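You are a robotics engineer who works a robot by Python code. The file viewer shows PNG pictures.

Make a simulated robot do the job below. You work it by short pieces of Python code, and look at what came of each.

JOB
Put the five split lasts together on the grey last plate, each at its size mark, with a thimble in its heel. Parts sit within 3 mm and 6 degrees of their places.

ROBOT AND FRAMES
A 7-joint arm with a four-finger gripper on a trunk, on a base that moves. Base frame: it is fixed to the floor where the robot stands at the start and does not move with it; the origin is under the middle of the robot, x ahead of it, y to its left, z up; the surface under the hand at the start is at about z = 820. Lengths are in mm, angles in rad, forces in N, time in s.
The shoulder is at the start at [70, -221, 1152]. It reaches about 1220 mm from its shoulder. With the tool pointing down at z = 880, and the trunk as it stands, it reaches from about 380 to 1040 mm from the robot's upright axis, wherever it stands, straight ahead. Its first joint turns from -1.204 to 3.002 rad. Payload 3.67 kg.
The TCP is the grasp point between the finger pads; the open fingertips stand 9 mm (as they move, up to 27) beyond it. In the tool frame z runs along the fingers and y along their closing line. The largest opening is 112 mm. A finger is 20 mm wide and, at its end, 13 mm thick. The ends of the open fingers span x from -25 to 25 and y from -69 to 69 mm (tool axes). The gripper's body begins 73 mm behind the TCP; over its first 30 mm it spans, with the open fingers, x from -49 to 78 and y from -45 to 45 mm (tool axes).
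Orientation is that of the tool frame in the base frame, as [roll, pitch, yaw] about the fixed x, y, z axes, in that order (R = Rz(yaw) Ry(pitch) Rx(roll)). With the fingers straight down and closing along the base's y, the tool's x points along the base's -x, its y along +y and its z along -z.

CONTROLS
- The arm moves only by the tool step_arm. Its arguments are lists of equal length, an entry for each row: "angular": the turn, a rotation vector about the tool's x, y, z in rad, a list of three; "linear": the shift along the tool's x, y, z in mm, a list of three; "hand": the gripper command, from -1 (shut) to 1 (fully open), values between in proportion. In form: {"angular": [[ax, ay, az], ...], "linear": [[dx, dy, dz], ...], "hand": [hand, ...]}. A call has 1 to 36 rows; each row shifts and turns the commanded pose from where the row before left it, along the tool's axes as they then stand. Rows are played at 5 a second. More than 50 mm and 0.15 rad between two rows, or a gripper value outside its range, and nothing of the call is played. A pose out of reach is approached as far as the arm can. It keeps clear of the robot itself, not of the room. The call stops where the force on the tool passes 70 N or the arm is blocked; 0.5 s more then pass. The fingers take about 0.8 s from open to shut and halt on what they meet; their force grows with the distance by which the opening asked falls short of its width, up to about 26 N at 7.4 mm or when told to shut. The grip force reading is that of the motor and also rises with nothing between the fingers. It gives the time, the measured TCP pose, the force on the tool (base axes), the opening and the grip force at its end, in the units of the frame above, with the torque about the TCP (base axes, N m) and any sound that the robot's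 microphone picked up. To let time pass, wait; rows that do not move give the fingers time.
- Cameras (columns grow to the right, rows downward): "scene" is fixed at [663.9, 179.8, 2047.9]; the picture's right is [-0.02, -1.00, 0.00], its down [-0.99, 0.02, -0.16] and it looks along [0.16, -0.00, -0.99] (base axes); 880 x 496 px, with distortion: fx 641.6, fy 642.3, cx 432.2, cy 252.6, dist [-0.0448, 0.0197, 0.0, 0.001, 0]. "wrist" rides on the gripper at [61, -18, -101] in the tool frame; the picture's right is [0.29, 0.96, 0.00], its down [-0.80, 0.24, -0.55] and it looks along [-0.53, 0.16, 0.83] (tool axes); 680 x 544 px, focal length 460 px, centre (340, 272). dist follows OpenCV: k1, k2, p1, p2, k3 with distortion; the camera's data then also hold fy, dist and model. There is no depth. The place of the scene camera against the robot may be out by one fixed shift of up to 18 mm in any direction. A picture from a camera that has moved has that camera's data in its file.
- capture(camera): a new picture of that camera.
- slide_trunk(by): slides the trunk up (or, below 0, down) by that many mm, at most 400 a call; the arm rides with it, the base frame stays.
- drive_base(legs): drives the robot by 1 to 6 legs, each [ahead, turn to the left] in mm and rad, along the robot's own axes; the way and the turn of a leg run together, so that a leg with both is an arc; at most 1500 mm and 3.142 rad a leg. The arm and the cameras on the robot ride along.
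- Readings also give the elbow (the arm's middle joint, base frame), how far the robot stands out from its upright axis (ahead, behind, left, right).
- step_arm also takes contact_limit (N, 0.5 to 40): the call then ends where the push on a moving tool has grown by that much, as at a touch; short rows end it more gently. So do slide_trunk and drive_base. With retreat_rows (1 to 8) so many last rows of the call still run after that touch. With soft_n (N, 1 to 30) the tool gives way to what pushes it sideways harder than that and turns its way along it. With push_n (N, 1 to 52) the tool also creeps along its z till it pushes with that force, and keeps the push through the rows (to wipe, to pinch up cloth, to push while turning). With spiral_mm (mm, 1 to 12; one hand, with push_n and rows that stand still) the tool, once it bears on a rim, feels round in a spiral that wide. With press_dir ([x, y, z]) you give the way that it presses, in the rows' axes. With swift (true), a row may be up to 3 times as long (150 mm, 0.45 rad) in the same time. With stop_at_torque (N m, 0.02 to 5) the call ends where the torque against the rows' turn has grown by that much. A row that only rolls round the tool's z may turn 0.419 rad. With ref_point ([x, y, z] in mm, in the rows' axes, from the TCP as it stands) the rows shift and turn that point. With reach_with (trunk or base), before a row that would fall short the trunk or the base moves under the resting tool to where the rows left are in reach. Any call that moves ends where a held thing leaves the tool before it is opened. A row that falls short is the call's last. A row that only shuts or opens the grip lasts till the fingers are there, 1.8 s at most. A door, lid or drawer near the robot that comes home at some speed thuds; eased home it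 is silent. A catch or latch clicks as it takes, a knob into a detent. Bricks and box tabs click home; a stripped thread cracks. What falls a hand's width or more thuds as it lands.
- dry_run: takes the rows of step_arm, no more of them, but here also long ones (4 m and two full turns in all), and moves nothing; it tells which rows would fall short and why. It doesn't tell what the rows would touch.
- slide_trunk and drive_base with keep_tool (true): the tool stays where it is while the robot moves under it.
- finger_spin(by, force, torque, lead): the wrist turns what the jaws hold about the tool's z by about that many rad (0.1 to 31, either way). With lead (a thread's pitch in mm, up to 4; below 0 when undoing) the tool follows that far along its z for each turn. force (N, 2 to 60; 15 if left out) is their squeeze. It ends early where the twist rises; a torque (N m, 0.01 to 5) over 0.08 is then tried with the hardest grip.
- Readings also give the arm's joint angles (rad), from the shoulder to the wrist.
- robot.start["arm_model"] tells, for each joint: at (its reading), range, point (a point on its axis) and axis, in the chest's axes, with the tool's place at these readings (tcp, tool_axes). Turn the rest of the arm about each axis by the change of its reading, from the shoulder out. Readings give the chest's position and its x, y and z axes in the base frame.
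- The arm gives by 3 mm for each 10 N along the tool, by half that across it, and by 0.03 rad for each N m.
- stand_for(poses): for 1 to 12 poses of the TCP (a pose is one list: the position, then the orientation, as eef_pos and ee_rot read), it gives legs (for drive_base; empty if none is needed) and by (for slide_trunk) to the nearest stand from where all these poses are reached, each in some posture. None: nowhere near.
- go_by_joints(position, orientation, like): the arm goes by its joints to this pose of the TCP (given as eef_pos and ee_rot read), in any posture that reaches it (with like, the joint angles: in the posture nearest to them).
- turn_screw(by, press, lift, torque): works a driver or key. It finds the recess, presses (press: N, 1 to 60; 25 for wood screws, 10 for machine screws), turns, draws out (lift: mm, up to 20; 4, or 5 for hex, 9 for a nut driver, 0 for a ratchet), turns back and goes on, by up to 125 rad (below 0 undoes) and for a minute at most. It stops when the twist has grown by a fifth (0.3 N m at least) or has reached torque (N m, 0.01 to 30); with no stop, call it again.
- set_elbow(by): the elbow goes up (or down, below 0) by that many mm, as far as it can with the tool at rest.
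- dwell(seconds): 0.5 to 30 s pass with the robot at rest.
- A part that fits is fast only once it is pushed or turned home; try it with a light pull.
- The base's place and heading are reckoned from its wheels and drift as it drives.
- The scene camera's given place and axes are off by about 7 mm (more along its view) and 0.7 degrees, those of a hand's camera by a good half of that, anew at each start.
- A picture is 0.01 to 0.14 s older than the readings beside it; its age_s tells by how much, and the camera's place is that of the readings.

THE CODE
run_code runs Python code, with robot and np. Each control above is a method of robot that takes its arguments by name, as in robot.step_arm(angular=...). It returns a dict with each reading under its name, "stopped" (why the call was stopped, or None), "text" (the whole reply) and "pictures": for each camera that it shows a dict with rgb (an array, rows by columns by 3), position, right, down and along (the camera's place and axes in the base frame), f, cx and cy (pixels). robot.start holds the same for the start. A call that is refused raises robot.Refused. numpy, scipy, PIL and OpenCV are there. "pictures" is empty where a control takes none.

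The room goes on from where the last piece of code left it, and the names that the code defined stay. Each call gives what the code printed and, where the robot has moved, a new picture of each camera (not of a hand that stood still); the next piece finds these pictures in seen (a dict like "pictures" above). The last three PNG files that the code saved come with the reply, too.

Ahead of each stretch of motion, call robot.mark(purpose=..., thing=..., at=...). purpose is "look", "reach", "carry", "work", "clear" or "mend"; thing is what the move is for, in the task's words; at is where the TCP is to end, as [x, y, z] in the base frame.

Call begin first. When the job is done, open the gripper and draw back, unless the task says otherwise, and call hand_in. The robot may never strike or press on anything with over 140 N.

Request:
begin()

```text
The code runs in /workdir/runs/start0.
t: 0.0
eef_pos: [620.8, 142.0, 1157.4]
ee_rot: [3.141, 0.002, 3.141]
wrist_force: [-0.4, -0.3, 0.4]
moment: [-0.02, 0.0, 0.01]
grip_width: 112.0
gripper_force: 0.0
joint angles: [2.724, -0.117, 0.648, 1.752, -0.192, -0.993, 0.745]
elbow: [304.6, -140.7, 1607.3]
trunk travel left (down, up): [-600.0, 240.0]
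robot x, y, heading: [-1.1, 0.2, -0.003]
stands out: [688.0, 280.0, 300.0, 300.0]
chest position: [-1.9, -0.6, 1151.7]
chest axes: [[1.0, 0.0, -0.0001], [0.0, 1.0, 0.0001], [0.0001, -0.0001, 1.0]]
at 0 s; pictures: scene, wrist
```

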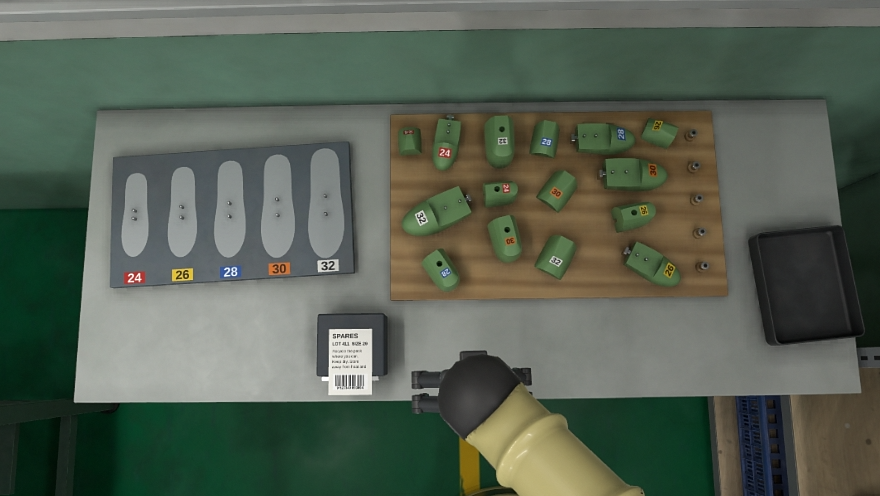

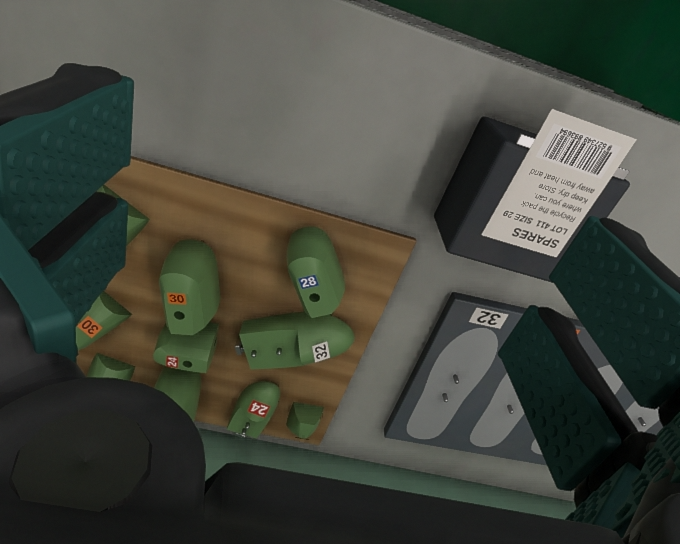

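```python
import numpy as np, cv2
from PIL import Image
print(robot.start.keys())
for k,v in robot.start.items():
    if k not in('pictures','text'): print(k,v)
P=robot.start['pictures']
for c in P:
    print(c,{k:v for k,v in P[c].items() if k!='rgb'})
def crop(img,box,s,name):
    im=Image.fromarray(img).crop(box); im=im.resize((im.width*s,im.height*s),Image.LANCZOS); im.save(name)
crop(P['scene']['rgb'],(385,100,565,305),6,'a.png')
crop(P['scene']['rgb'],(555,100,735,305),6,'b.png')
crop(P['scene']['rgb'],(100,130,370,300),5,'c.png')
```

```text
dict_keys(['stopped', 'text', 't', 'eef_pos', 'ee_rot', 'wrist_force', 'moment', 'grip_width', 'gripper_force', 'joint angles', 'elbow', 'trunk travel left (down, up)', 'robot x, y, heading', 'stands out', 'chest position', 'chest axes', 'pictures', 'arm_model'])
stopped None
t 0.0
eef_pos [620.8, 142.0, 1157.4]
ee_rot [3.141, 0.002, 3.141]
wrist_force [-0.4, -0.3, 0.4]
moment [-0.02, 0.0, 0.01]
grip_width 112.0
gripper_force 0.0
joint angles [2.724, -0.117, 0.648, 1.752, -0.192, -0.993, 0.745]
elbow [304.6, -140.7, 1607.3]
trunk travel left (down, up) [-600.0, 240.0]
robot x, y, heading [-1.1, 0.2, -0.003]
stands out [688.0, 280.0, 300.0, 300.0]
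chest position [-1.9, -0.6, 1151.7]
chest axes [[1.0, 0.0, -0.0001], [0.0, 1.0, 0.0001], [0.0001, -0.0001, 1.0]]
arm_model {'at': [2.72359, -0.11711, 0.64734, 1.75301, -0.19164, -0.99274, 0.74473], 'range': [[-1.15192, 2.96706], [-0.40143, 2.56563], [-2.56563, 2.56563], [0.03491, 2.51327], [-2.86234, 2.86234], [-2.00713, 2.00713], [-3.00197, 3.00197]], 'point': [[69.8, -136.0, 0.1], [69.8, -221.4, 0.1], [132.7, -203.1, 141.7], [305.0, -138.6, 457.9], [418.7, -43.2, 404.1], [619.7, 142.1, 225.8], [619.7, 142.1, 170.8]], 'axis': [[0.0, -1.0, 0.0001], [0.914, 0.0, -0.4057], [0.4029, 0.117, 0.9077], [-0.589, 0.7923, 0.1593], [0.6158, 0.5677, -0.5463], [0.6779, -0.7351, 0.0002], [0.0002, -0.0001, -1.0]], 'slides': [False, False, False, False, False, False, False], 'tcp': [619.8, 142.0, 4.3], 'tool_axes': [[-1.0, -0.0001, -0.0002], [-0.0001, 1.0, -0.0001], [0.0002, -0.0001, -1.0]]}
scene {'position': array([ 663.9,  179.8, 2047.9]), 'right': array([-0.0222, -0.9998,  0.    ]), 'down': array([-0.9863,  0.0219, -0.1637]), 'along': array([ 0.1636, -0.0036, -0.9865]), 'f': 641.6, 'cx': 432.2, 'cy': 252.6, 'fy': 642.3, 'dist': array([-0.0448,  0.0197,  0.    ,  0.001 ,  0.    ]), 'model': 'radial', 'age_s': 0.044}
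wrist {'position': array([ 557.6,  123.7, 1258. ]), 'right': array([-2.875e-01,  9.578e-01, -1.000e-04]), 'down': array([0.797 , 0.2393, 0.5546]), 'along': array([ 0.5311,  0.1593, -0.8321]), 'f': 460.4, 'cx': 340.0, 'cy': 272.0, 'age_s': 0.047}
at 0 s; pictures: a.png, b.png, c.png
```

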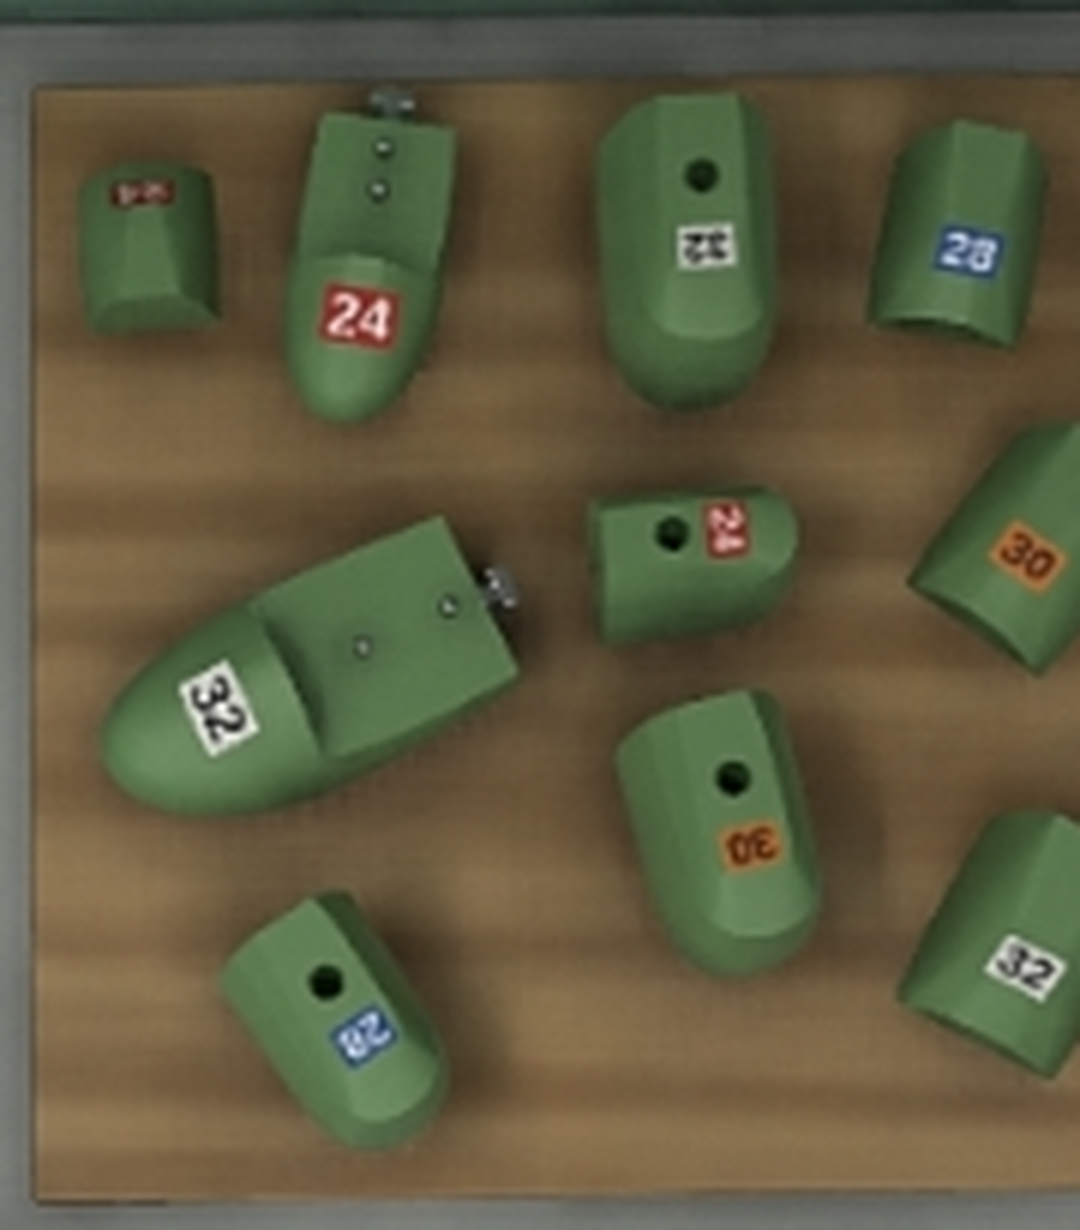

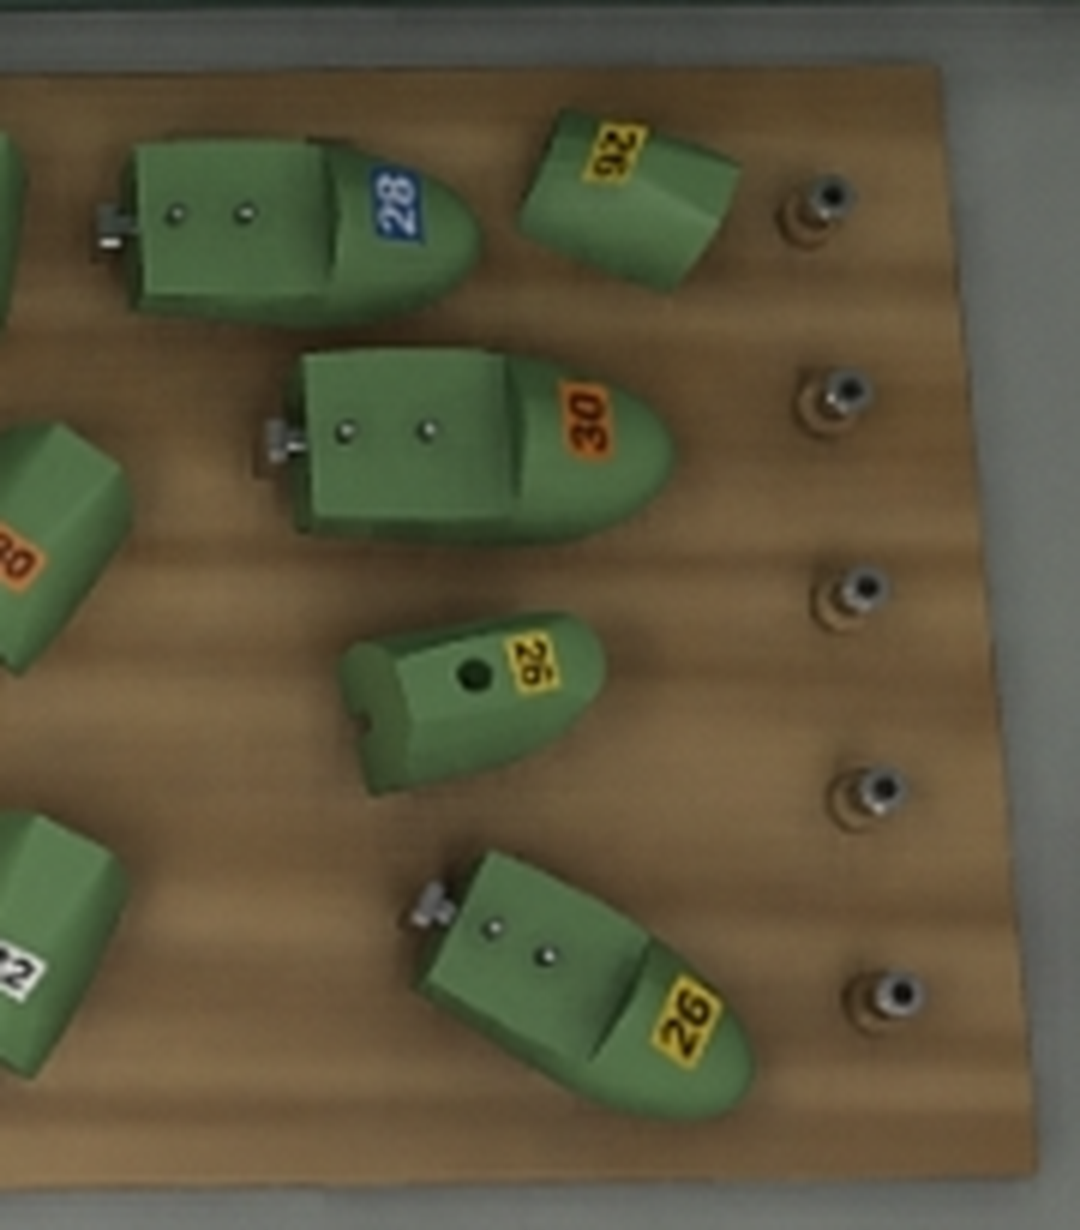

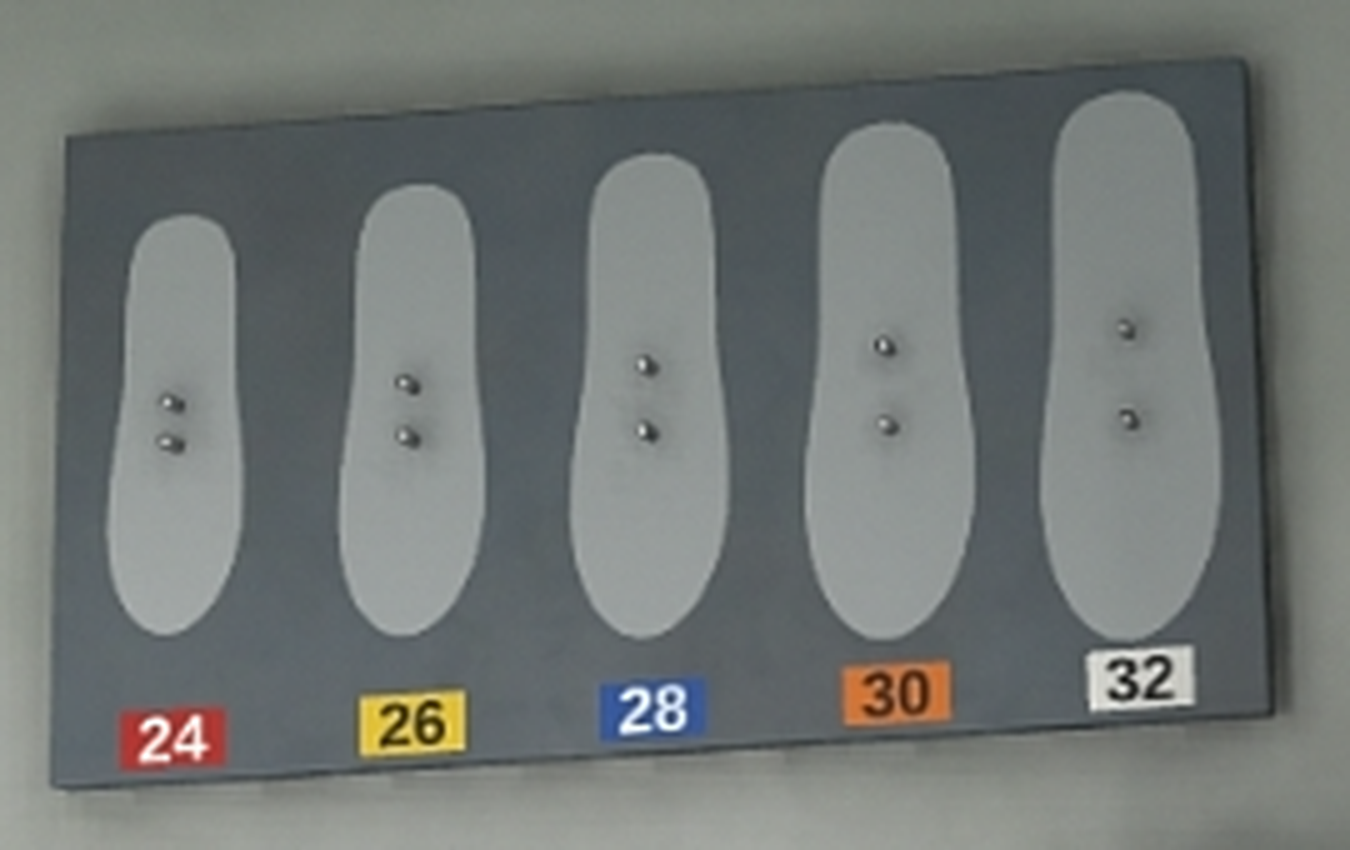

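```python
crop(P['wrist']['rgb'],(70,200,370,450),4,'a.png')
crop(P['wrist']['rgb'],(370,280,680,480),4,'b.png')
```

```text
at 0 s; pictures: a.png, b.png
```

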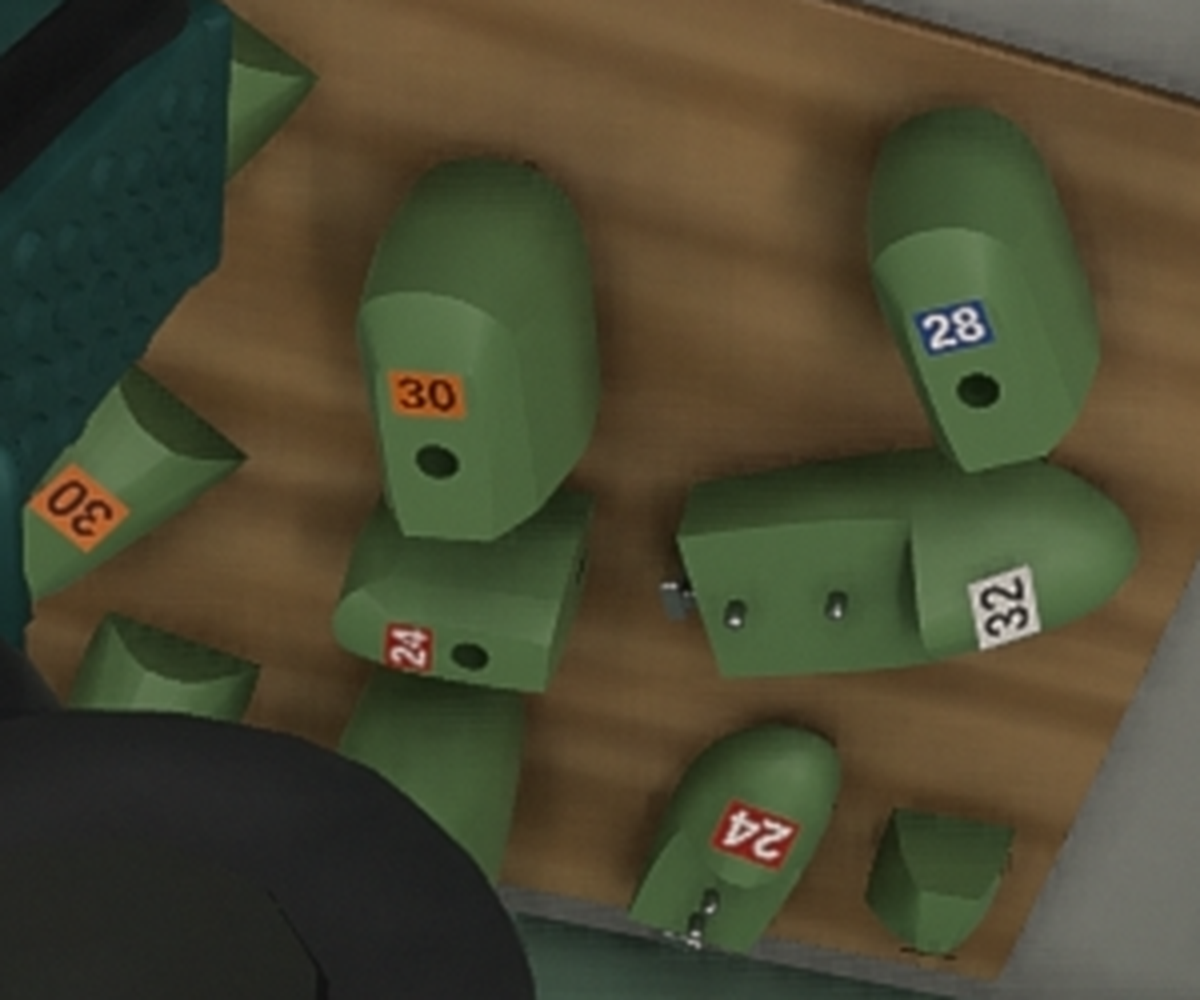

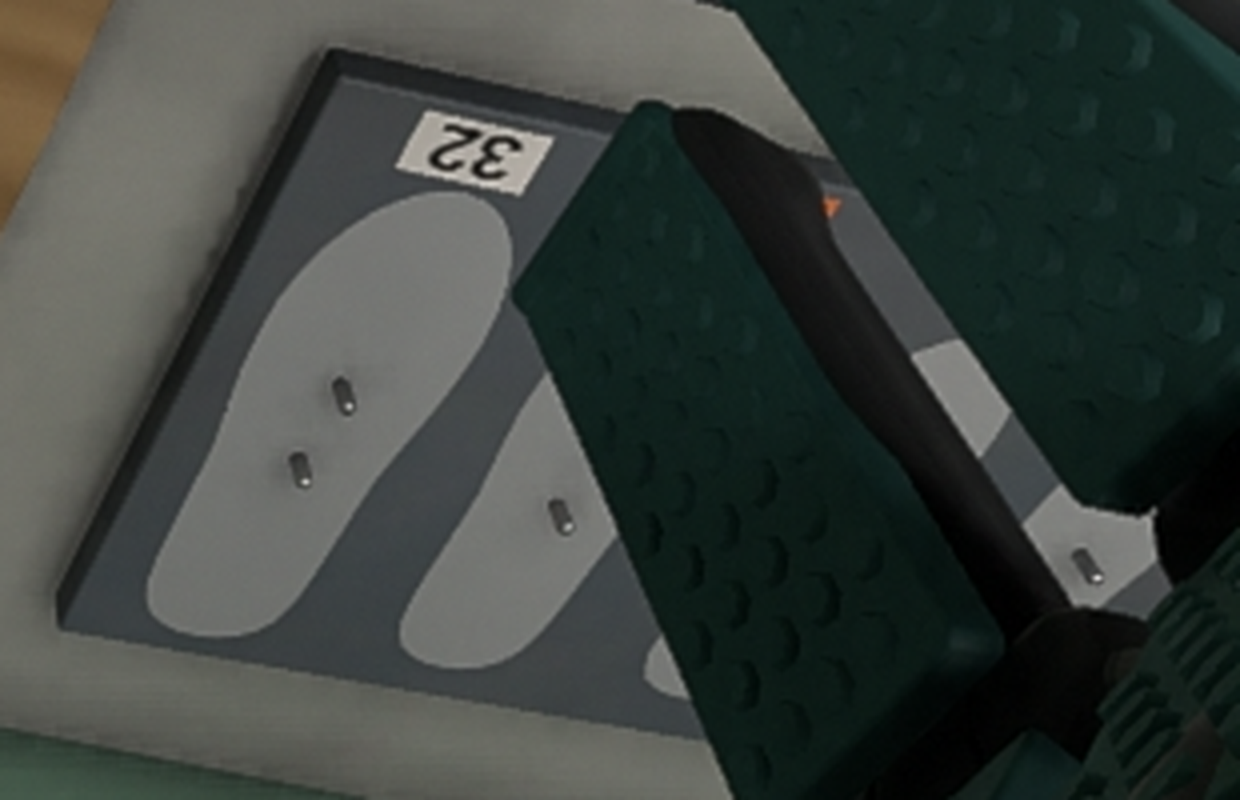

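```python
import time,pickle
from scipy.spatial.transform import Rotation as Rot
from scipy.optimize import least_squares
np.set_printoptions(precision=2,suppress=True,linewidth=160)
def camR(c):
    R=np.array([c['right'],c['down'],c['along']],float).T
    u,s,vt=np.linalg.svd(R); return u@vt
def proj(c,X):
    X=np.atleast_2d(X).astype(float); p=(X-c['position'])@camR(c)
    x=p[:,0]/p[:,2]; y=p[:,1]/p[:,2]
    if c.get('dist') is not None:
        k1,k2,p1,p2,k3=c['dist']; r2=x*x+y*y; f=1+k1*r2+k2*r2*r2+k3*r2**3
        x,y=x*f+2*p1*x*y+p2*(r2+2*x*x), y*f+p1*(r2+2*y*y)+2*p2*x*y
    return np.c_[c['f']*x+c['cx'],c.get('fy',c['f'])*y+c['cy']]
def ray(c,uv):
    uv=np.atleast_2d(uv).astype(float)
    xd=(uv[:,0]-c['cx'])/c['f']; yd=(uv[:,1]-c['cy'])/c.get('fy',c['f']); x,y=xd.copy(),yd.copy()
    if c.get('dist') is not None:
        k1,k2,p1,p2,k3=c['dist']
        for i in range(10):
            r2=x*x+y*y; f=1+k1*r2+k2*r2*r2+k3*r2**3
            x,y=(xd-2*p1*x*y-p2*(r2+2*x*x))/f,(yd-p1*(r2+2*y*y)-2*p2*x*y)/f
    d=np.c_[x,y,np.ones(len(x))]@camR(c).T
    return d/np.linalg.norm(d,axis=1)[:,None]
def onz(c,uv,z):
    d=ray(c,uv); t=(z-c['position'][2])/d[:,2]; return c['position']+d*t[:,None]
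def tri(obs):
    A=np.zeros((3,3));b=np.zeros(3)
    for c,uv in obs:
        d=ray(c,uv)[0]; M=np.eye(3)-np.outer(d,d); A+=M; b+=M@c['position']
    X=np.linalg.solve(A,b)
    return X,[np.linalg.norm(np.cross(X-c['position'],ray(c,uv)[0])) for c,uv in obs]
S0=P['scene'];W0=P['wrist']
def ca(u,v): return (385+u/6,100+v/6)
def cb(u,v): return (555+u/6,100+v/6)
def cc(u,v): return (100+u/5,130+v/5)
def wa(u,v): return (70+u/4,200+v/4)
def wb(u,v): return (370+u/4,280+v/4)
for n,s,w in [('h30 hole',ca(733,778),wa(437,461)),('h28 hole',ca(326,983),wa(978,390)),('h24 hole',ca(672,534),wa(470,656)),
 ('f32 corner',ca(443,516),wa(722,677)),('f32 corner2',ca(518,673),wa(679,538)),('f32 pin',ca(449,606),wa(736,620)),('board',ca(35,1200),(416,239)),('board2',ca(35,90),wa(1000,980)),
 ('plate',cc(1272,712),wb(340,75)),('plate2',cc(1245,60),wb(62,628)),('pin32',cc(1128,418),wb(347,408)),('pin32b',cc(1126,327),wb(303,482))]:
    print(n,*tri([(S0,s),(W0,w)]))
print('table',onz(S0,[(75,402),(860,393),(97,110),(826,99)],820))
print('thimbles',onz(S0,[cb(830,195),cb(902,992)],860))
print('marks',onz(S0,[cc(165,635),cc(187,213),cc(1122,640),cc(1128,90)],835))
```

```text
h30 hole [897.75  42.92 882.35] [np.float64(7.216005912780848), np.float64(7.216005912780807)]
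h28 hole [832.91 170.95 888.25] [np.float64(8.277292333493083), np.float64(8.277292333493127)]
h24 hole [978.    57.61 872.39] [np.float64(7.172305986439802), np.float64(7.172305986439821)]
f32 corner [990.4  129.25 849.77] [np.float64(8.062563480406817), np.float64(8.062563480406851)]
f32 corner2 [939.03 106.68 847.97] [np.float64(7.9825896435264765), np.float64(7.982589643526461)]
f32 pin [959.1  128.59 856.03] [np.float64(8.143307533936722), np.float64(8.143307533936772)]
board [771.05 263.12 832.23] [np.float64(8.86408124321114), np.float64(8.864081243211254)]
board2 [1145.92  260.12  824.86] [np.float64(8.244720483851156), np.float64(8.244720483851056)]
plate [823.51 329.89 845.48] [np.float64(8.303461785859843), np.float64(8.303461785859756)]
plate2 [1086.04  342.34  836.47] [np.float64(8.350851519069067), np.float64(8.350851519069279)]
pin32 [937.73 383.61 852.71] [np.float64(7.578091556540304), np.float64(7.5780915565399924)]
pin32b [973.97 384.86 851.9 ] [np.float64(7.543435378137593), np.float64(7.543435378137535)]
table [[ 595.91  859.07  820.  ]
 [ 579.19 -631.56  820.  ]
 [1177.75  853.95  820.  ]
 [1168.68 -638.99  820.  ]]
thimbles [[1086.93 -339.15  860.  ]
 [ 825.24 -338.04  860.  ]]
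marks [[ 869.31  754.11  835.  ]
 [1038.17  754.89  835.  ]
 [ 859.19  382.19  835.  ]
 [1078.88  381.26  835.  ]]
at 0 s; pictures: none, as the robot has not moved
```

```python
AM=robot.start['arm_model']
q0=np.array(AM['at']); QR=np.array(AM['range']); JP=np.array(AM['point']); JA=np.array(AM['axis']); JA/=np.linalg.norm(JA,axis=1)[:,None]
def fk(q):
    R=np.eye(3);t=np.zeros(3); pts=[]
    for i in range(7):
        Ri=Rot.from_rotvec(JA[i]*(q[i]-q0[i])).as_matrix(); ti=JP[i]-Ri@JP[i]
        pts.append(R@JP[i]+t)
        t=R@ti+t; R=R@Ri
    return R@np.array(AM['tcp'])+t, R@np.array(AM['tool_axes']).T, np.array(pts)
def Rdown(a):  # a = yaw of tool x relative to base -x
    return Rot.from_euler('xyz',[np.pi,0,np.pi+a]).as_matrix()
def pose(x,y,z,a): return [x,y,z,np.pi,0,float((np.pi+a+np.pi)%(2*np.pi)-np.pi)]
ps=[pose(940,770,870,0),pose(1010,770,920,0),pose(1010,770,1000,0),pose(1087,-325,870,0),pose(825,-325,870,0),pose(1087,-325,980,0),pose(1090,-260,860,-1.9),pose(1070,60,900,3.1),pose(1070,240,860,3.1),pose(830,180,900,-2.6),pose(1080,-130,860,1.57)]
print(robot.stand_for(poses=ps))
print(fk(q0))
print(np.linalg.norm(JP[3]-JP[1]),np.linalg.norm(JP[5]-JP[3]))
```

```text
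{'stopped': None, 'text': 'legs: [[0.0, 0.785], [424.3, 0.0], [0.0, -0.262]]\nby: 100.0', 'legs': [[0.0, 0.785], [424.3, 0.0], [0.0, -0.262]], 'by': 100.0, 'pictures': {}}
(array([619.8, 142. ,   4.3]), array([[-1., -0.,  0.],
       [-0.,  1., -0.],
       [-0., -0., -1.]]), array([[  69.8, -136. ,    0.1],
       [  69.8, -221.4,    0.1],
       [ 132.7, -203.1,  141.7],
       [ 305. , -138.6,  457.9],
       [ 418.7,  -43.2,  404.1],
       [ 619.7,  142.1,  225.8],
       [ 619.7,  142.1,  170.8]]))
521.3019470518022 481.3512127334884
at 0 s; pictures: scene, wrist
```

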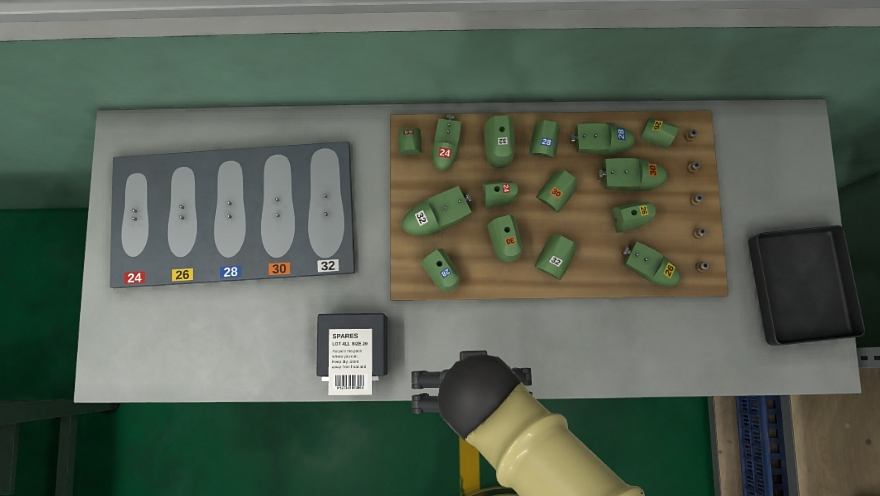

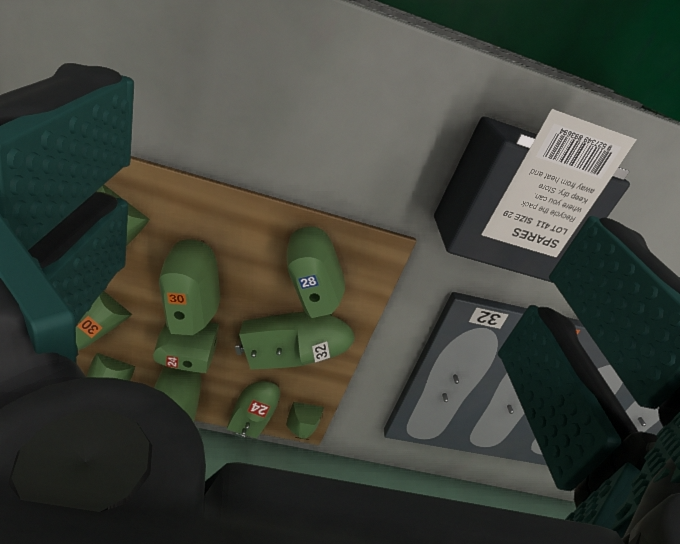

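```python
im=np.clip((S0['rgb'].astype(float)/255)**0.6*255,0,255).astype(np.uint8)
crop(im,(380,330,700,496),4,'a.png'); crop(im,(0,330,320,496),4,'b.png')
def ik(p,R,qi,w=1.0):
    def f(q):
        t,Rr,pts=fk(q)
        return np.r_[(t-p),300*Rot.from_matrix(Rr@R.T).as_rotvec(), w*0.5*np.exp(-(q-QR[:,0])/0.15), w*0.5*np.exp(-(QR[:,1]-q)/0.15), w*0.3*q[4]]
    r=least_squares(f,np.clip(qi,QR[:,0]+1e-3,QR[:,1]-1e-3),bounds=(QR[:,0],QR[:,1])); return r.x,np.linalg.norm(r.fun[:6])
def ikw(st,x,y,z,a,dz=0):
    bx,by,h=st; Rz=Rot.from_euler('z',h).as_matrix()
    p=Rz.T@(np.array([x-bx,y-by,z-1152-dz])); R=Rz.T@Rdown(a)
    az=np.arctan2(p[1]+221,p[0]-70)+h
    return ik(p,R,np.array([2.3,0.4,0,1.4,0,-1.0,az-a]))
T=[('m24',1010,770,900,0),('m24up',1010,770,1020,0),('m32',930,400,870,0),('th1',1087,-325,870,0),('th5',825,-325,870,0),('h32',1070,65,890,-3.14),('h30',890,55,890,-2.9),('h28',830,185,890,-2.62),('c24',1075,240,860,-3.14),('c24',1075,240,860,3.14),('c26',1090,-255,860,-1.95),('f28',1080,-130,860,1.55)]
for st in [(157,244,1.0),(165,330,0.65)]:
  for dz in (0,100):
    print(st,dz)
    for n,*t in T: print('  ',n,*ikw(st,*t,dz=dz))
```

```text
(157, 244, 1.0) 0
   m24 [ 2.13  0.21 -0.13  1.22 -0.   -0.9   0.75] 1.2720019616318966e-06
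   m24up [ 2.27  0.19 -0.16  1.21 -0.   -1.04  0.75] 1.613996425166374e-06
   m32 [ 2.52  0.39 -0.5   2.02  0.01 -0.4   0.37] 1.7078730307227356e-05
   th1 [ 2.71  1.09 -1.61  1.18  0.58 -0.96 -0.95] 0.00031280885689051946
   th5 [ 2.73  0.93 -1.86  1.81  0.99 -0.79 -1.6 ] 0.0005569637512140162
   h32 [ 2.6   0.65 -1.05  1.74  0.34 -0.62  2.7 ] 0.00011074955688876757
   h30 [ 2.77  0.53 -1.18  2.18  0.46 -0.37  2.23] 0.0005568256876489421
   h28 [ 2.77  0.44 -0.92  2.36  0.24 -0.23  2.39] 0.0008615357487695951
   c24 [ 2.34  0.46 -0.84  1.74  0.59 -0.63  2.77] 0.00028160787302522044
   c24 [ 2.67  0.76 -0.66  1.74 -0.39 -0.59 -2.75] 0.00030273647243200433
   c26 [ 2.7   1.01 -1.48  1.32  0.49 -0.86  1.09] 0.00028531022240223784
   f28 [ 2.7   0.87 -1.31  1.54  0.37 -0.7  -2.23] 0.00024621432848850557
(157, 244, 1.0) 100
   m24 [ 2.    0.23 -0.1   1.19 -0.   -0.8   0.75] 1.0563059217019327e-06
   m24up [ 2.16  0.21 -0.14  1.23 -0.   -0.92  0.75] 1.3208802409242527e-06
   m32 [ 2.34  0.48 -0.42  1.98  0.   -0.26  0.38] 4.685957348421726e-06
   th1 [ 2.69  1.22 -1.51  1.13  0.53 -0.86 -0.91] 0.00033014746024329197
   th5 [ 2.73  1.08 -1.78  1.76  1.09 -0.69 -1.67] 0.0007226950975775979
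   h32 [ 2.5   0.79 -0.95  1.71  0.32 -0.5   2.71] 0.0001373367150969646
   h30 [ 2.76  0.75 -1.1   2.14  0.24 -0.18  2.42] 0.0006058014708794254
   h28 [ 2.63  0.64 -0.82  2.31  0.06 -0.03  2.56] 0.0003489771217785882
   c24 [ 2.22  0.58 -0.71  1.7   0.58 -0.5   2.76] 0.0002981789443663461
   c24 [ 2.48  0.85 -0.56  1.7  -0.41 -0.47 -2.74] 0.00020505340197545354
   c26 [ 2.69  1.15 -1.39  1.26  0.43 -0.75  1.13] 0.00029399512481193945
   f28 [ 2.68  1.03 -1.22  1.49  0.28 -0.59 -2.17] 0.00022892685293953975
(165, 330, 0.65) 0
   m24 [ 2.1  -0.03  0.07  1.18 -0.06 -0.92  0.75] 3.379469334295675e-05
   m24up [ 2.23 -0.03  0.09  1.16 -0.06 -1.07  0.75] 2.9608190405797796e-05
   m32 [ 2.43  0.21 -0.23  1.97 -0.   -0.43  0.34] 6.172197222789182e-06
   th1 [ 2.55  1.03 -0.94  1.06  0.04 -0.95 -0.64] 3.2812296210896384e-05
   th5 [ 2.73  0.8  -1.42  1.73  0.52 -0.64 -1.24] 0.00036418895298170103
   h32 [ 2.4   0.47 -0.72  1.66  0.32 -0.67  2.72] 0.00014285254367702563
   h30 [ 2.67  0.47 -0.81  2.12  0.12 -0.38  2.53] 0.00012262019802844657
   h28 [ 2.66  0.34 -0.59  2.3   0.07 -0.26  2.53] 0.00030473471239807746
   c24 [ 2.23  0.22 -0.61  1.67  0.58 -0.67  2.77] 0.00028709046265993385
   c24 [ 2.43  0.61 -0.26  1.67 -0.44 -0.64 -2.74] 0.0002103818025716087
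   c26 [ 2.53  0.95 -0.89  1.2   0.03 -0.86  1.38] 2.3614666355560135e-05
   f28 [ 2.52  0.8  -0.81  1.45  0.02 -0.73 -1.99] 1.7637660115954158e-05
(165, 330, 0.65) 100
   m24 [ 1.97 -0.04  0.06  1.14 -0.06 -0.83  0.75] 3.747316551826112e-05
   m24up [ 2.12 -0.03  0.08  1.18 -0.06 -0.94  0.75] 3.305594612254136e-05
   m32 [ 2.25  0.24 -0.19  1.93 -0.   -0.3   0.34] 2.6121573977565166e-06
   th1 [ 2.38  1.15 -0.76  1.    0.   -0.87 -0.62] 4.215723403282217e-06
   th5 [ 2.73  0.96 -1.34  1.69  0.48 -0.5  -1.21] 0.00043293786891269873
   h32 [ 2.27  0.57 -0.62  1.63  0.32 -0.55  2.72] 0.00015135792859570697
   h30 [ 2.53  0.62 -0.71  2.08  0.07 -0.22  2.58] 2.9924279470530973e-05
   h28 [ 2.46  0.46 -0.51  2.26  0.05 -0.08  2.55] 0.00015418574644809644
   c24 [ 2.1   0.31 -0.51  1.62  0.58 -0.55  2.77] 0.00030331778018637237
   c24 [ 2.24  0.65 -0.2   1.62 -0.44 -0.52 -2.74] 0.00022032300890425534
   c26 [ 2.37  1.06 -0.73  1.15  0.   -0.78  1.4 ] 3.0133142706924968e-06
   f28 [ 2.37  0.91 -0.68  1.4   0.   -0.63 -1.97] 2.4074395570882916e-06
at 0 s; pictures: a.png, b.png
```

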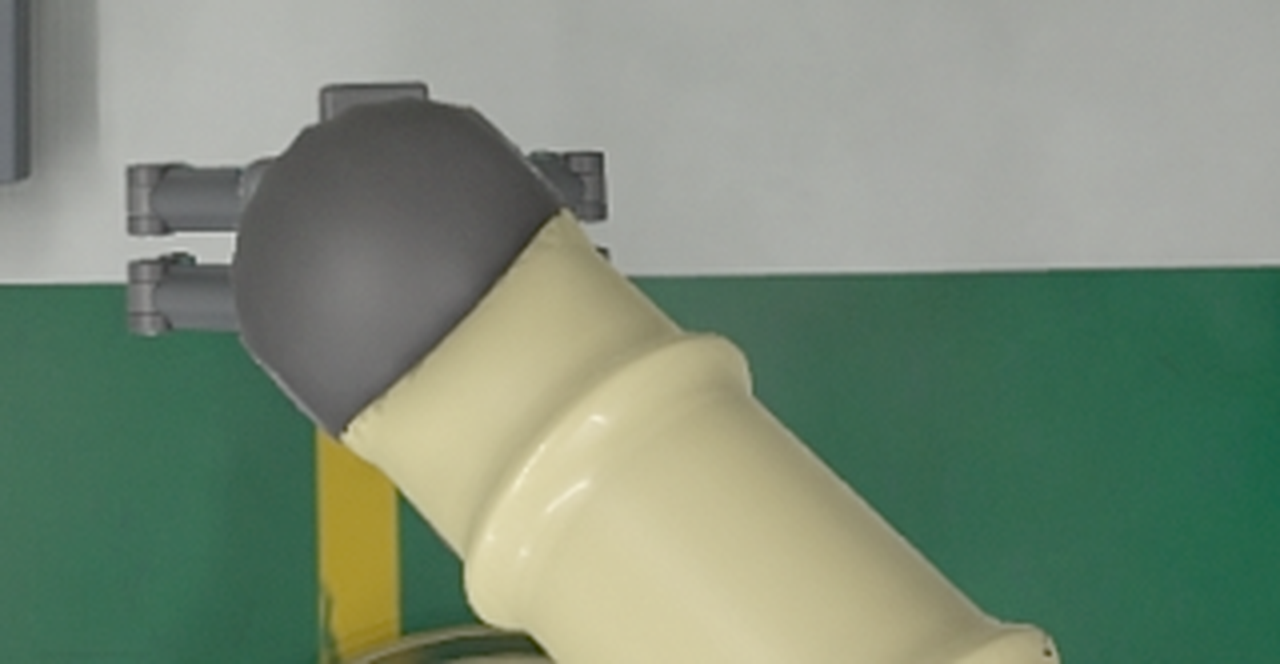

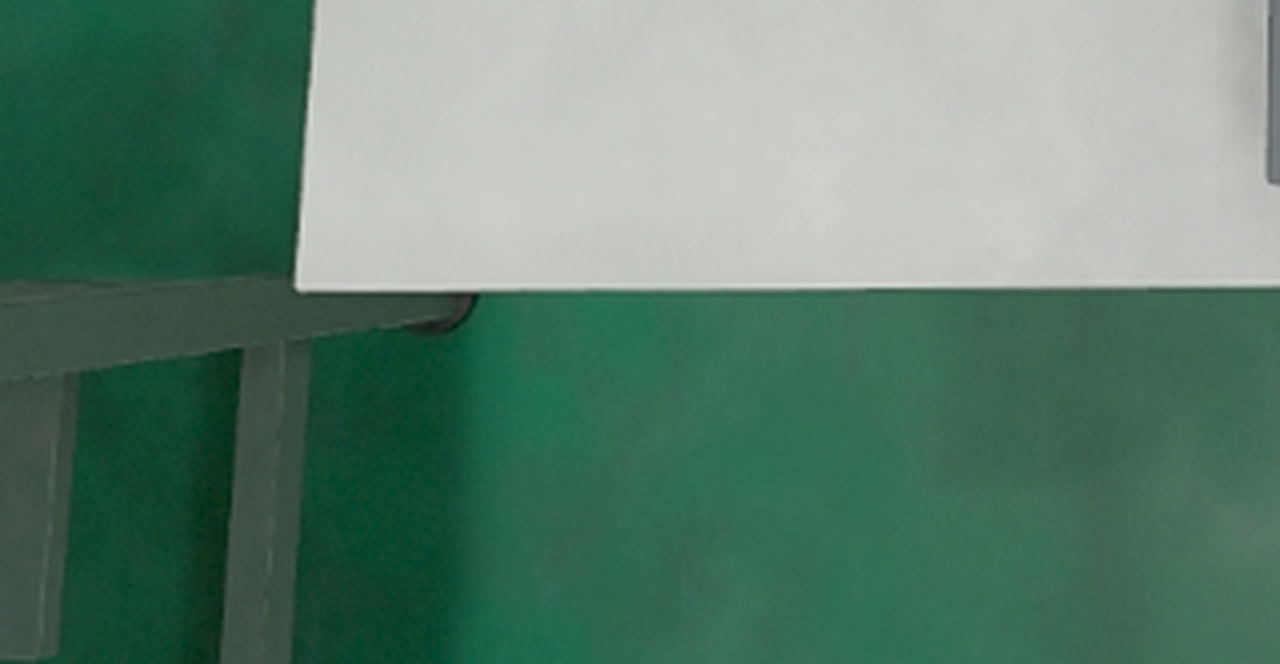

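```python
LOG=[dict(tag='start',**{k:v for k,v in robot.start.items()})]
ST={'r':robot.start,'hand':1.0}
def cur():
    r=ST['r']; return np.array(r['eef_pos'],float), Rot.from_euler('xyz',r['ee_rot']).as_matrix()
def yaw_of(R): return float(np.arctan2(-R[1,0],-R[0,0]))
def w2h(w): return float(np.clip(w/56-1,-1,1))
def brief(r):
    R=Rot.from_euler('xyz',r['ee_rot']).as_matrix()
    print('t',r['t'],'pos',r['eef_pos'],'a %.4f'%yaw_of(R),'zaxis',np.round(R[:2,2],4).tolist(),'F',r['wrist_force'],'M',r['moment'],'w',r['grip_width'],'gf',r['gripper_force'],'stop',r['stopped'])
def rec(r,tag):
    ST['r']=r; LOG.append(dict(tag=tag,**r)); brief(r); return r
def rows_from(poses,p,R):
    ang=[];lin=[]
    for q,Q in poses:
        lin.append((R.T@(q-p)).tolist()); ang.append(Rot.from_matrix(R.T@Q).as_rotvec().tolist()); p,R=q,Q
    return ang,lin
def plan(wps,p0,a0,w0,vmax=46,amax=0.14,blend=40,acc=16):
    # wps: list of (x,y,z,a,w); rounded corners, eased speed
    K=np.array([[*p0,a0,w0]]+[list(w) for w in wps],float); sc=np.array([1,1,1,vmax/amax,0.01])
    pts=[K[0]]
    for i in range(1,len(K)-1):
        l1=np.linalg.norm((K[i]-K[i-1])[:3]); l2=np.linalg.norm((K[i+1]-K[i])[:3])
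        A=K[i]+(K[i-1]-K[i])*min(0.5,blend/max(l1,1e-6)); B=K[i]+(K[i+1]-K[i])*min(0.5,blend/max(l2,1e-6))
        for t in np.linspace(0,1,20): pts.append((1-t)**2*A+2*t*(1-t)*K[i]+t*t*B)
    pts.append(K[-1]); pts=np.array(pts); d=np.diff(pts,axis=0)*sc
    s=np.r_[0,np.cumsum(np.maximum(np.linalg.norm(d[:,:3],axis=1),np.abs(d[:,3:]).max(1))+1e-9)]
    L=s[-1]; n=1
    while True:
        v=np.minimum(vmax,np.minimum(acc*(np.arange(n)+1),acc*(n-np.arange(n))*0.8))
        if v.sum()>=L: break
        n+=1
    ss=np.cumsum(v)*L/v.sum()
    return np.array([np.interp(ss,s,pts[:,j]) for j in range(5)]).T
ST['a']=0.0; ST['w']=112.; ST['cmd']=None
def go(wps,tag='',dry=False,hold=0,show=True,**kw):
    pk={k:kw.pop(k) for k in ('vmax','amax','blend','acc') if k in kw}
    p,R=cur(); a=yaw_of(R); a+=2*np.pi*round((ST['a']-a)/(2*np.pi))
    tr=plan(wps,p,a,ST['w'],**pk)
    if hold: tr=np.r_[tr,np.repeat(tr[-1:],hold,0)]
    ang,lin=rows_from([(t[:3],Rdown(t[3])) for t in tr],p,R); hand=[w2h(t[4]) for t in tr]
    if dry: 
        print(len(tr),robot.dry_run(angular=ang[:36],linear=lin[:36],hand=hand[:36])['text']); return
    for i in range(0,len(tr),36):
        r=robot.step_arm(angular=ang[i:i+36],linear=lin[i:i+36],hand=hand[i:i+36],**kw)
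        if r['stopped']: break
    ST['a']=tr[-1,3]; ST['w']=tr[-1,4]; ST['cmd']=tr[-1].copy()
    return rec(r,tag)
robot.mark(purpose='reach',thing='forepart of last 32',at=[870,170,1090])
r=go([(870,170,1090,-0.45,112)],'pre1'); print(r['text'])
```

```text
t 2.1 pos [868.0, 169.0, 1087.1] a -0.4496 zaxis [0.0007, -0.0032] F [0.3, 1.0, 0.6] M [-0.01, 0.03, 0.03] w 112.0 gf 0.1 stop None
t: 2.1
eef_pos: [868.0, 169.0, 1087.1]
ee_rot: [-3.139, 0.002, 2.692]
wrist_force: [0.3, 1.0, 0.6]
moment: [-0.01, 0.03, 0.03]
grip_width: 112.0
gripper_force: 0.1
joint angles: [2.267, -0.267, 0.45, 1.049, -0.199, -1.211, 1.007]
elbow: [469.9, -70.5, 1445.8]
joints allow a turn about the tool's z of: [0.349, -4.363]
trunk travel left (down, up): [-600.0, 240.0]
robot x, y, heading: [-1.1, 0.2, -0.003]
stands out: [932.0, 280.0, 300.0, 304.0]
chest position: [0.2, -0.0, 1152.7]
chest axes: [[1.0, -0.0001, -0.0002], [0.0001, 1.0, 0.0004], [0.0002, -0.0004, 1.0]]
at 2 s; pictures: scene, wrist
```

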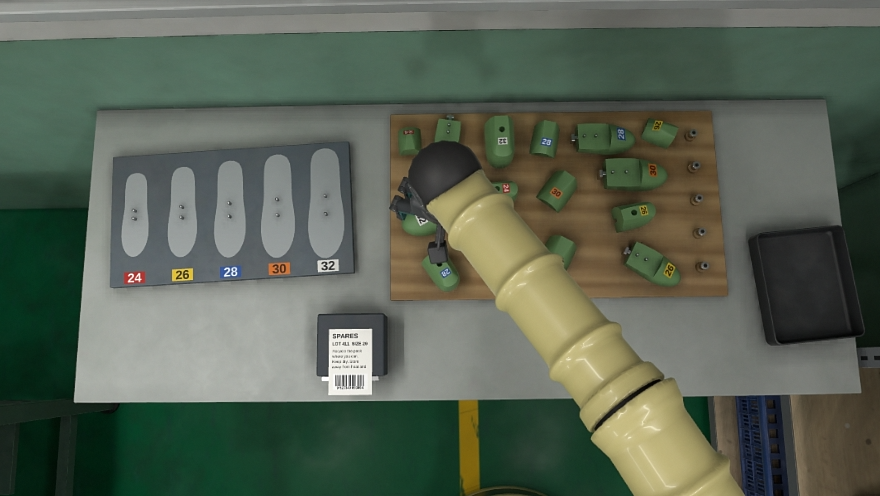

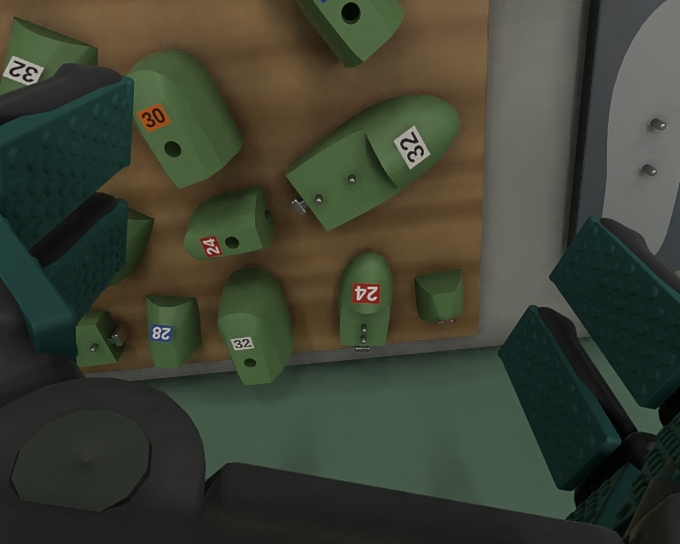

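```python
robot.mark(purpose='reach',thing='stand from which the parts and the last plate are in reach',at=[868,169,1087])
r=robot.drive_base(legs=[[0,1.35],[375,-0.67]],keep_tool=True); rec(r,'drove'); print(r['text'])
```

```text
t 21.4 pos [875.1, 198.6, 1087.1] a -0.4206 zaxis [0.0003, -0.0019] F [1.0, -0.5, -0.2] M [-0.04, -0.01, 0.0] w 112.0 gf 0.1 stop None
t: 21.4
eef_pos: [875.1, 198.6, 1087.1]
ee_rot: [-3.14, 0.001, 2.721]
wrist_force: [1.0, -0.5, -0.2]
moment: [-0.04, -0.01, 0.0]
grip_width: 112.0
gripper_force: 0.1
joint angles: [2.958, 0.127, -0.777, 2.217, 0.058, -0.709, 0.337]
elbow: [536.6, 224.6, 1650.9]
trunk travel left (down, up): [-600.0, 240.0]
robot x, y, heading: [182.9, 329.9, 0.742]
stands out: [501.0, 280.0, 300.0, 633.0]
chest position: [185.2, 326.6, 1152.1]
chest axes: [[0.736, 0.677, -0.0007], [-0.677, 0.736, 0.0003], [0.0007, 0.0002, 1.0]]
at 21 s; pictures: scene, wrist
```

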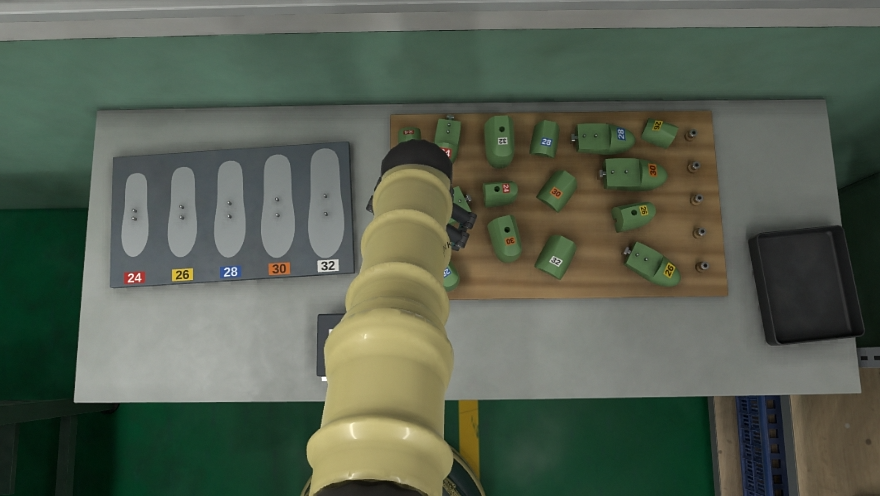

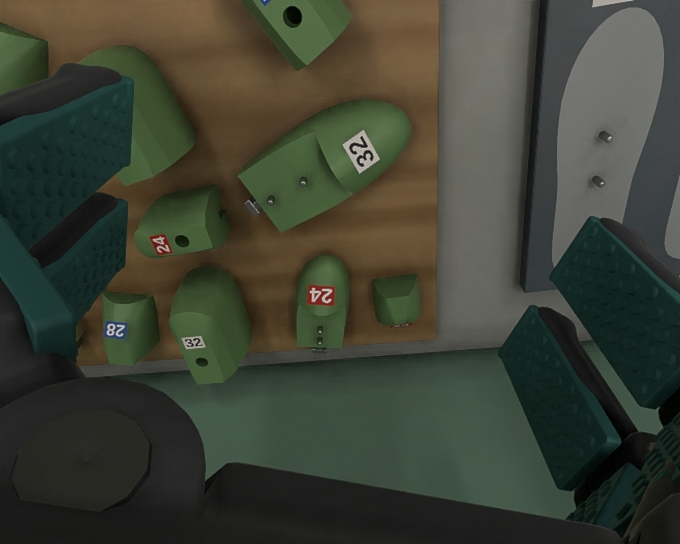

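```python
for L in LOG:
    c=L['pictures']['wrist']; p=np.array(L['eef_pos']); R=Rot.from_euler('xyz',L['ee_rot']).as_matrix()
    print(L['tag'],R.T@(c['position']-p),np.round(Rot.from_matrix(R.T@camR(c)).as_rotvec(),4).tolist(),c['age_s'])
    q=np.array(L['joint angles']); t,Rr,_=fk(q); C=np.array(L['chest axes']).T
    print('   model tcp',C@t+L['chest position'],p)
from PIL import ImageDraw
def zoom(img,box,s,name,pts=(),lines=(),g=0.8,tick=10):
    a=np.clip((img.astype(float)/255)**g*255,0,255).astype(np.uint8)
    im=Image.fromarray(a).crop(box); im=im.resize((im.width*s,im.height*s),Image.BICUBIC); d=ImageDraw.Draw(im)
    T=lambda u,v:((u+0.5-box[0])*s-0.5,(v+0.5-box[1])*s-0.5)
    for u,v in pts:
        x,y=T(u,v); d.line([x-5,y,x+5,y],fill=(255,0,255)); d.line([x,y-5,x,y+5],fill=(255,0,255))
    for l in lines:
        d.line([T(u,v) for u,v in l],fill=(255,255,0))
    if name: im.save(name)
    return im
def Z(box,s): return lambda x,y:((x+0.5)/s-0.5+box[0],(y+0.5)/s-0.5+box[1])
W=lambda i:LOG[i]['pictures']['wrist']
zoom(W(1)['rgb'],(270,80,490,360),5,'a.png')
zoom(W(1)['rgb'],(70,30,310,400),4,'b.png')
zoom(W(2)['rgb'],(90,170,330,400),5,'c.png')
```

```text
start [  62.99  -18.28 -100.74] [-0.5028, -0.3739, 1.2397] 0.047
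   model tcp [ 618.11  141.83 1156.69] [ 620.8  142.  1157.4]
Traceback (most recent call last):
  File "code8", line 3, in <module>
    c=L['pictures']['wrist']; p=np.array(L['eef_pos']); R=Rot.from_euler('xyz',L['ee_rot']).as_matrix()
      ~~~~~~~~~~~~~^^^^^^^^^
KeyError: 'wrist'
at 21 s; pictures: none, as the robot has not moved
```

```python
import os
print([ (L['tag'],list(L['pictures'])) for L in LOG], list(seen), os.listdir('.'))
print({k:v for k,v in seen['wrist'].items() if k!='rgb'})
r=robot.capture(camera='wrist'); print(r.keys(), r['text']); print({k:v for k,v in r['pictures']['wrist'].items() if k!='rgb'})
print(np.abs(r['pictures']['wrist']['rgb'].astype(int)-seen['wrist']['rgb']).mean())
```

```text
[('start', ['scene', 'wrist']), ('pre1', []), ('drove', [])] ['scene', 'wrist'] ['now.json', '.link', '.new', 'a.png', '.mark', 'c.png', '.shown', 'printed.txt', 'pics', 'b.png']
{'position': array([ 811. ,  205.1, 1189.5]), 'right': array([ 0.13,  0.99, -0.  ]), 'down': array([ 0.83, -0.11,  0.55]), 'along': array([ 0.55, -0.07, -0.83]), 'f': 460.4, 'cx': 340.0, 'cy': 272.0, 'age_s': 0.029}
dict_keys(['stopped', 'text', 'taken', 'pictures']) taken
{'position': array([ 811. ,  205.1, 1189.5]), 'right': array([ 0.13,  0.99, -0.  ]), 'down': array([ 0.83, -0.11,  0.55]), 'along': array([ 0.55, -0.07, -0.83]), 'f': 460.4, 'cx': 340.0, 'cy': 272.0, 'age_s': 0.029}
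5.947817546136101
at 21 s; pictures: none, as the robot has not moved
```

```python
print(sorted(os.listdir('pics')))
def grab(cam='wrist',n=6):
    cs=[robot.capture(camera=cam)['pictures'][cam] for i in range(n)]
    c=dict(cs[-1]); c['rgb']=np.round(np.mean([x['rgb'].astype(float) for x in cs],0)).astype(np.uint8); return c
def snap(n=6):
    LOG[-1]['pictures']=dict(LOG[-1]['pictures']); LOG[-1]['pictures']['wrist']=grab('wrist',n); print('view',len(LOG)-1); return LOG[-1]['pictures']['wrist']
t0=time.time(); snap(); print(time.time()-t0)
```

```text
['000_scene.json', '000_scene.png', '000_wrist.json', '000_wrist.png', '001_scene.json', '001_scene.png', '001_wrist.json', '001_wrist.png', '003_scene.json', '003_scene.png', '003_wrist.json', '003_wrist.png', '005_scene.json', '005_scene.png', '005_wrist.json', '005_wrist.png', '007_scene.json', '007_scene.png', '007_wrist.json', '007_wrist.png', '008_wrist.json', '008_wrist.png']
view 2
4.215700149536133
at 21 s; pictures: none, as the robot has not moved
```

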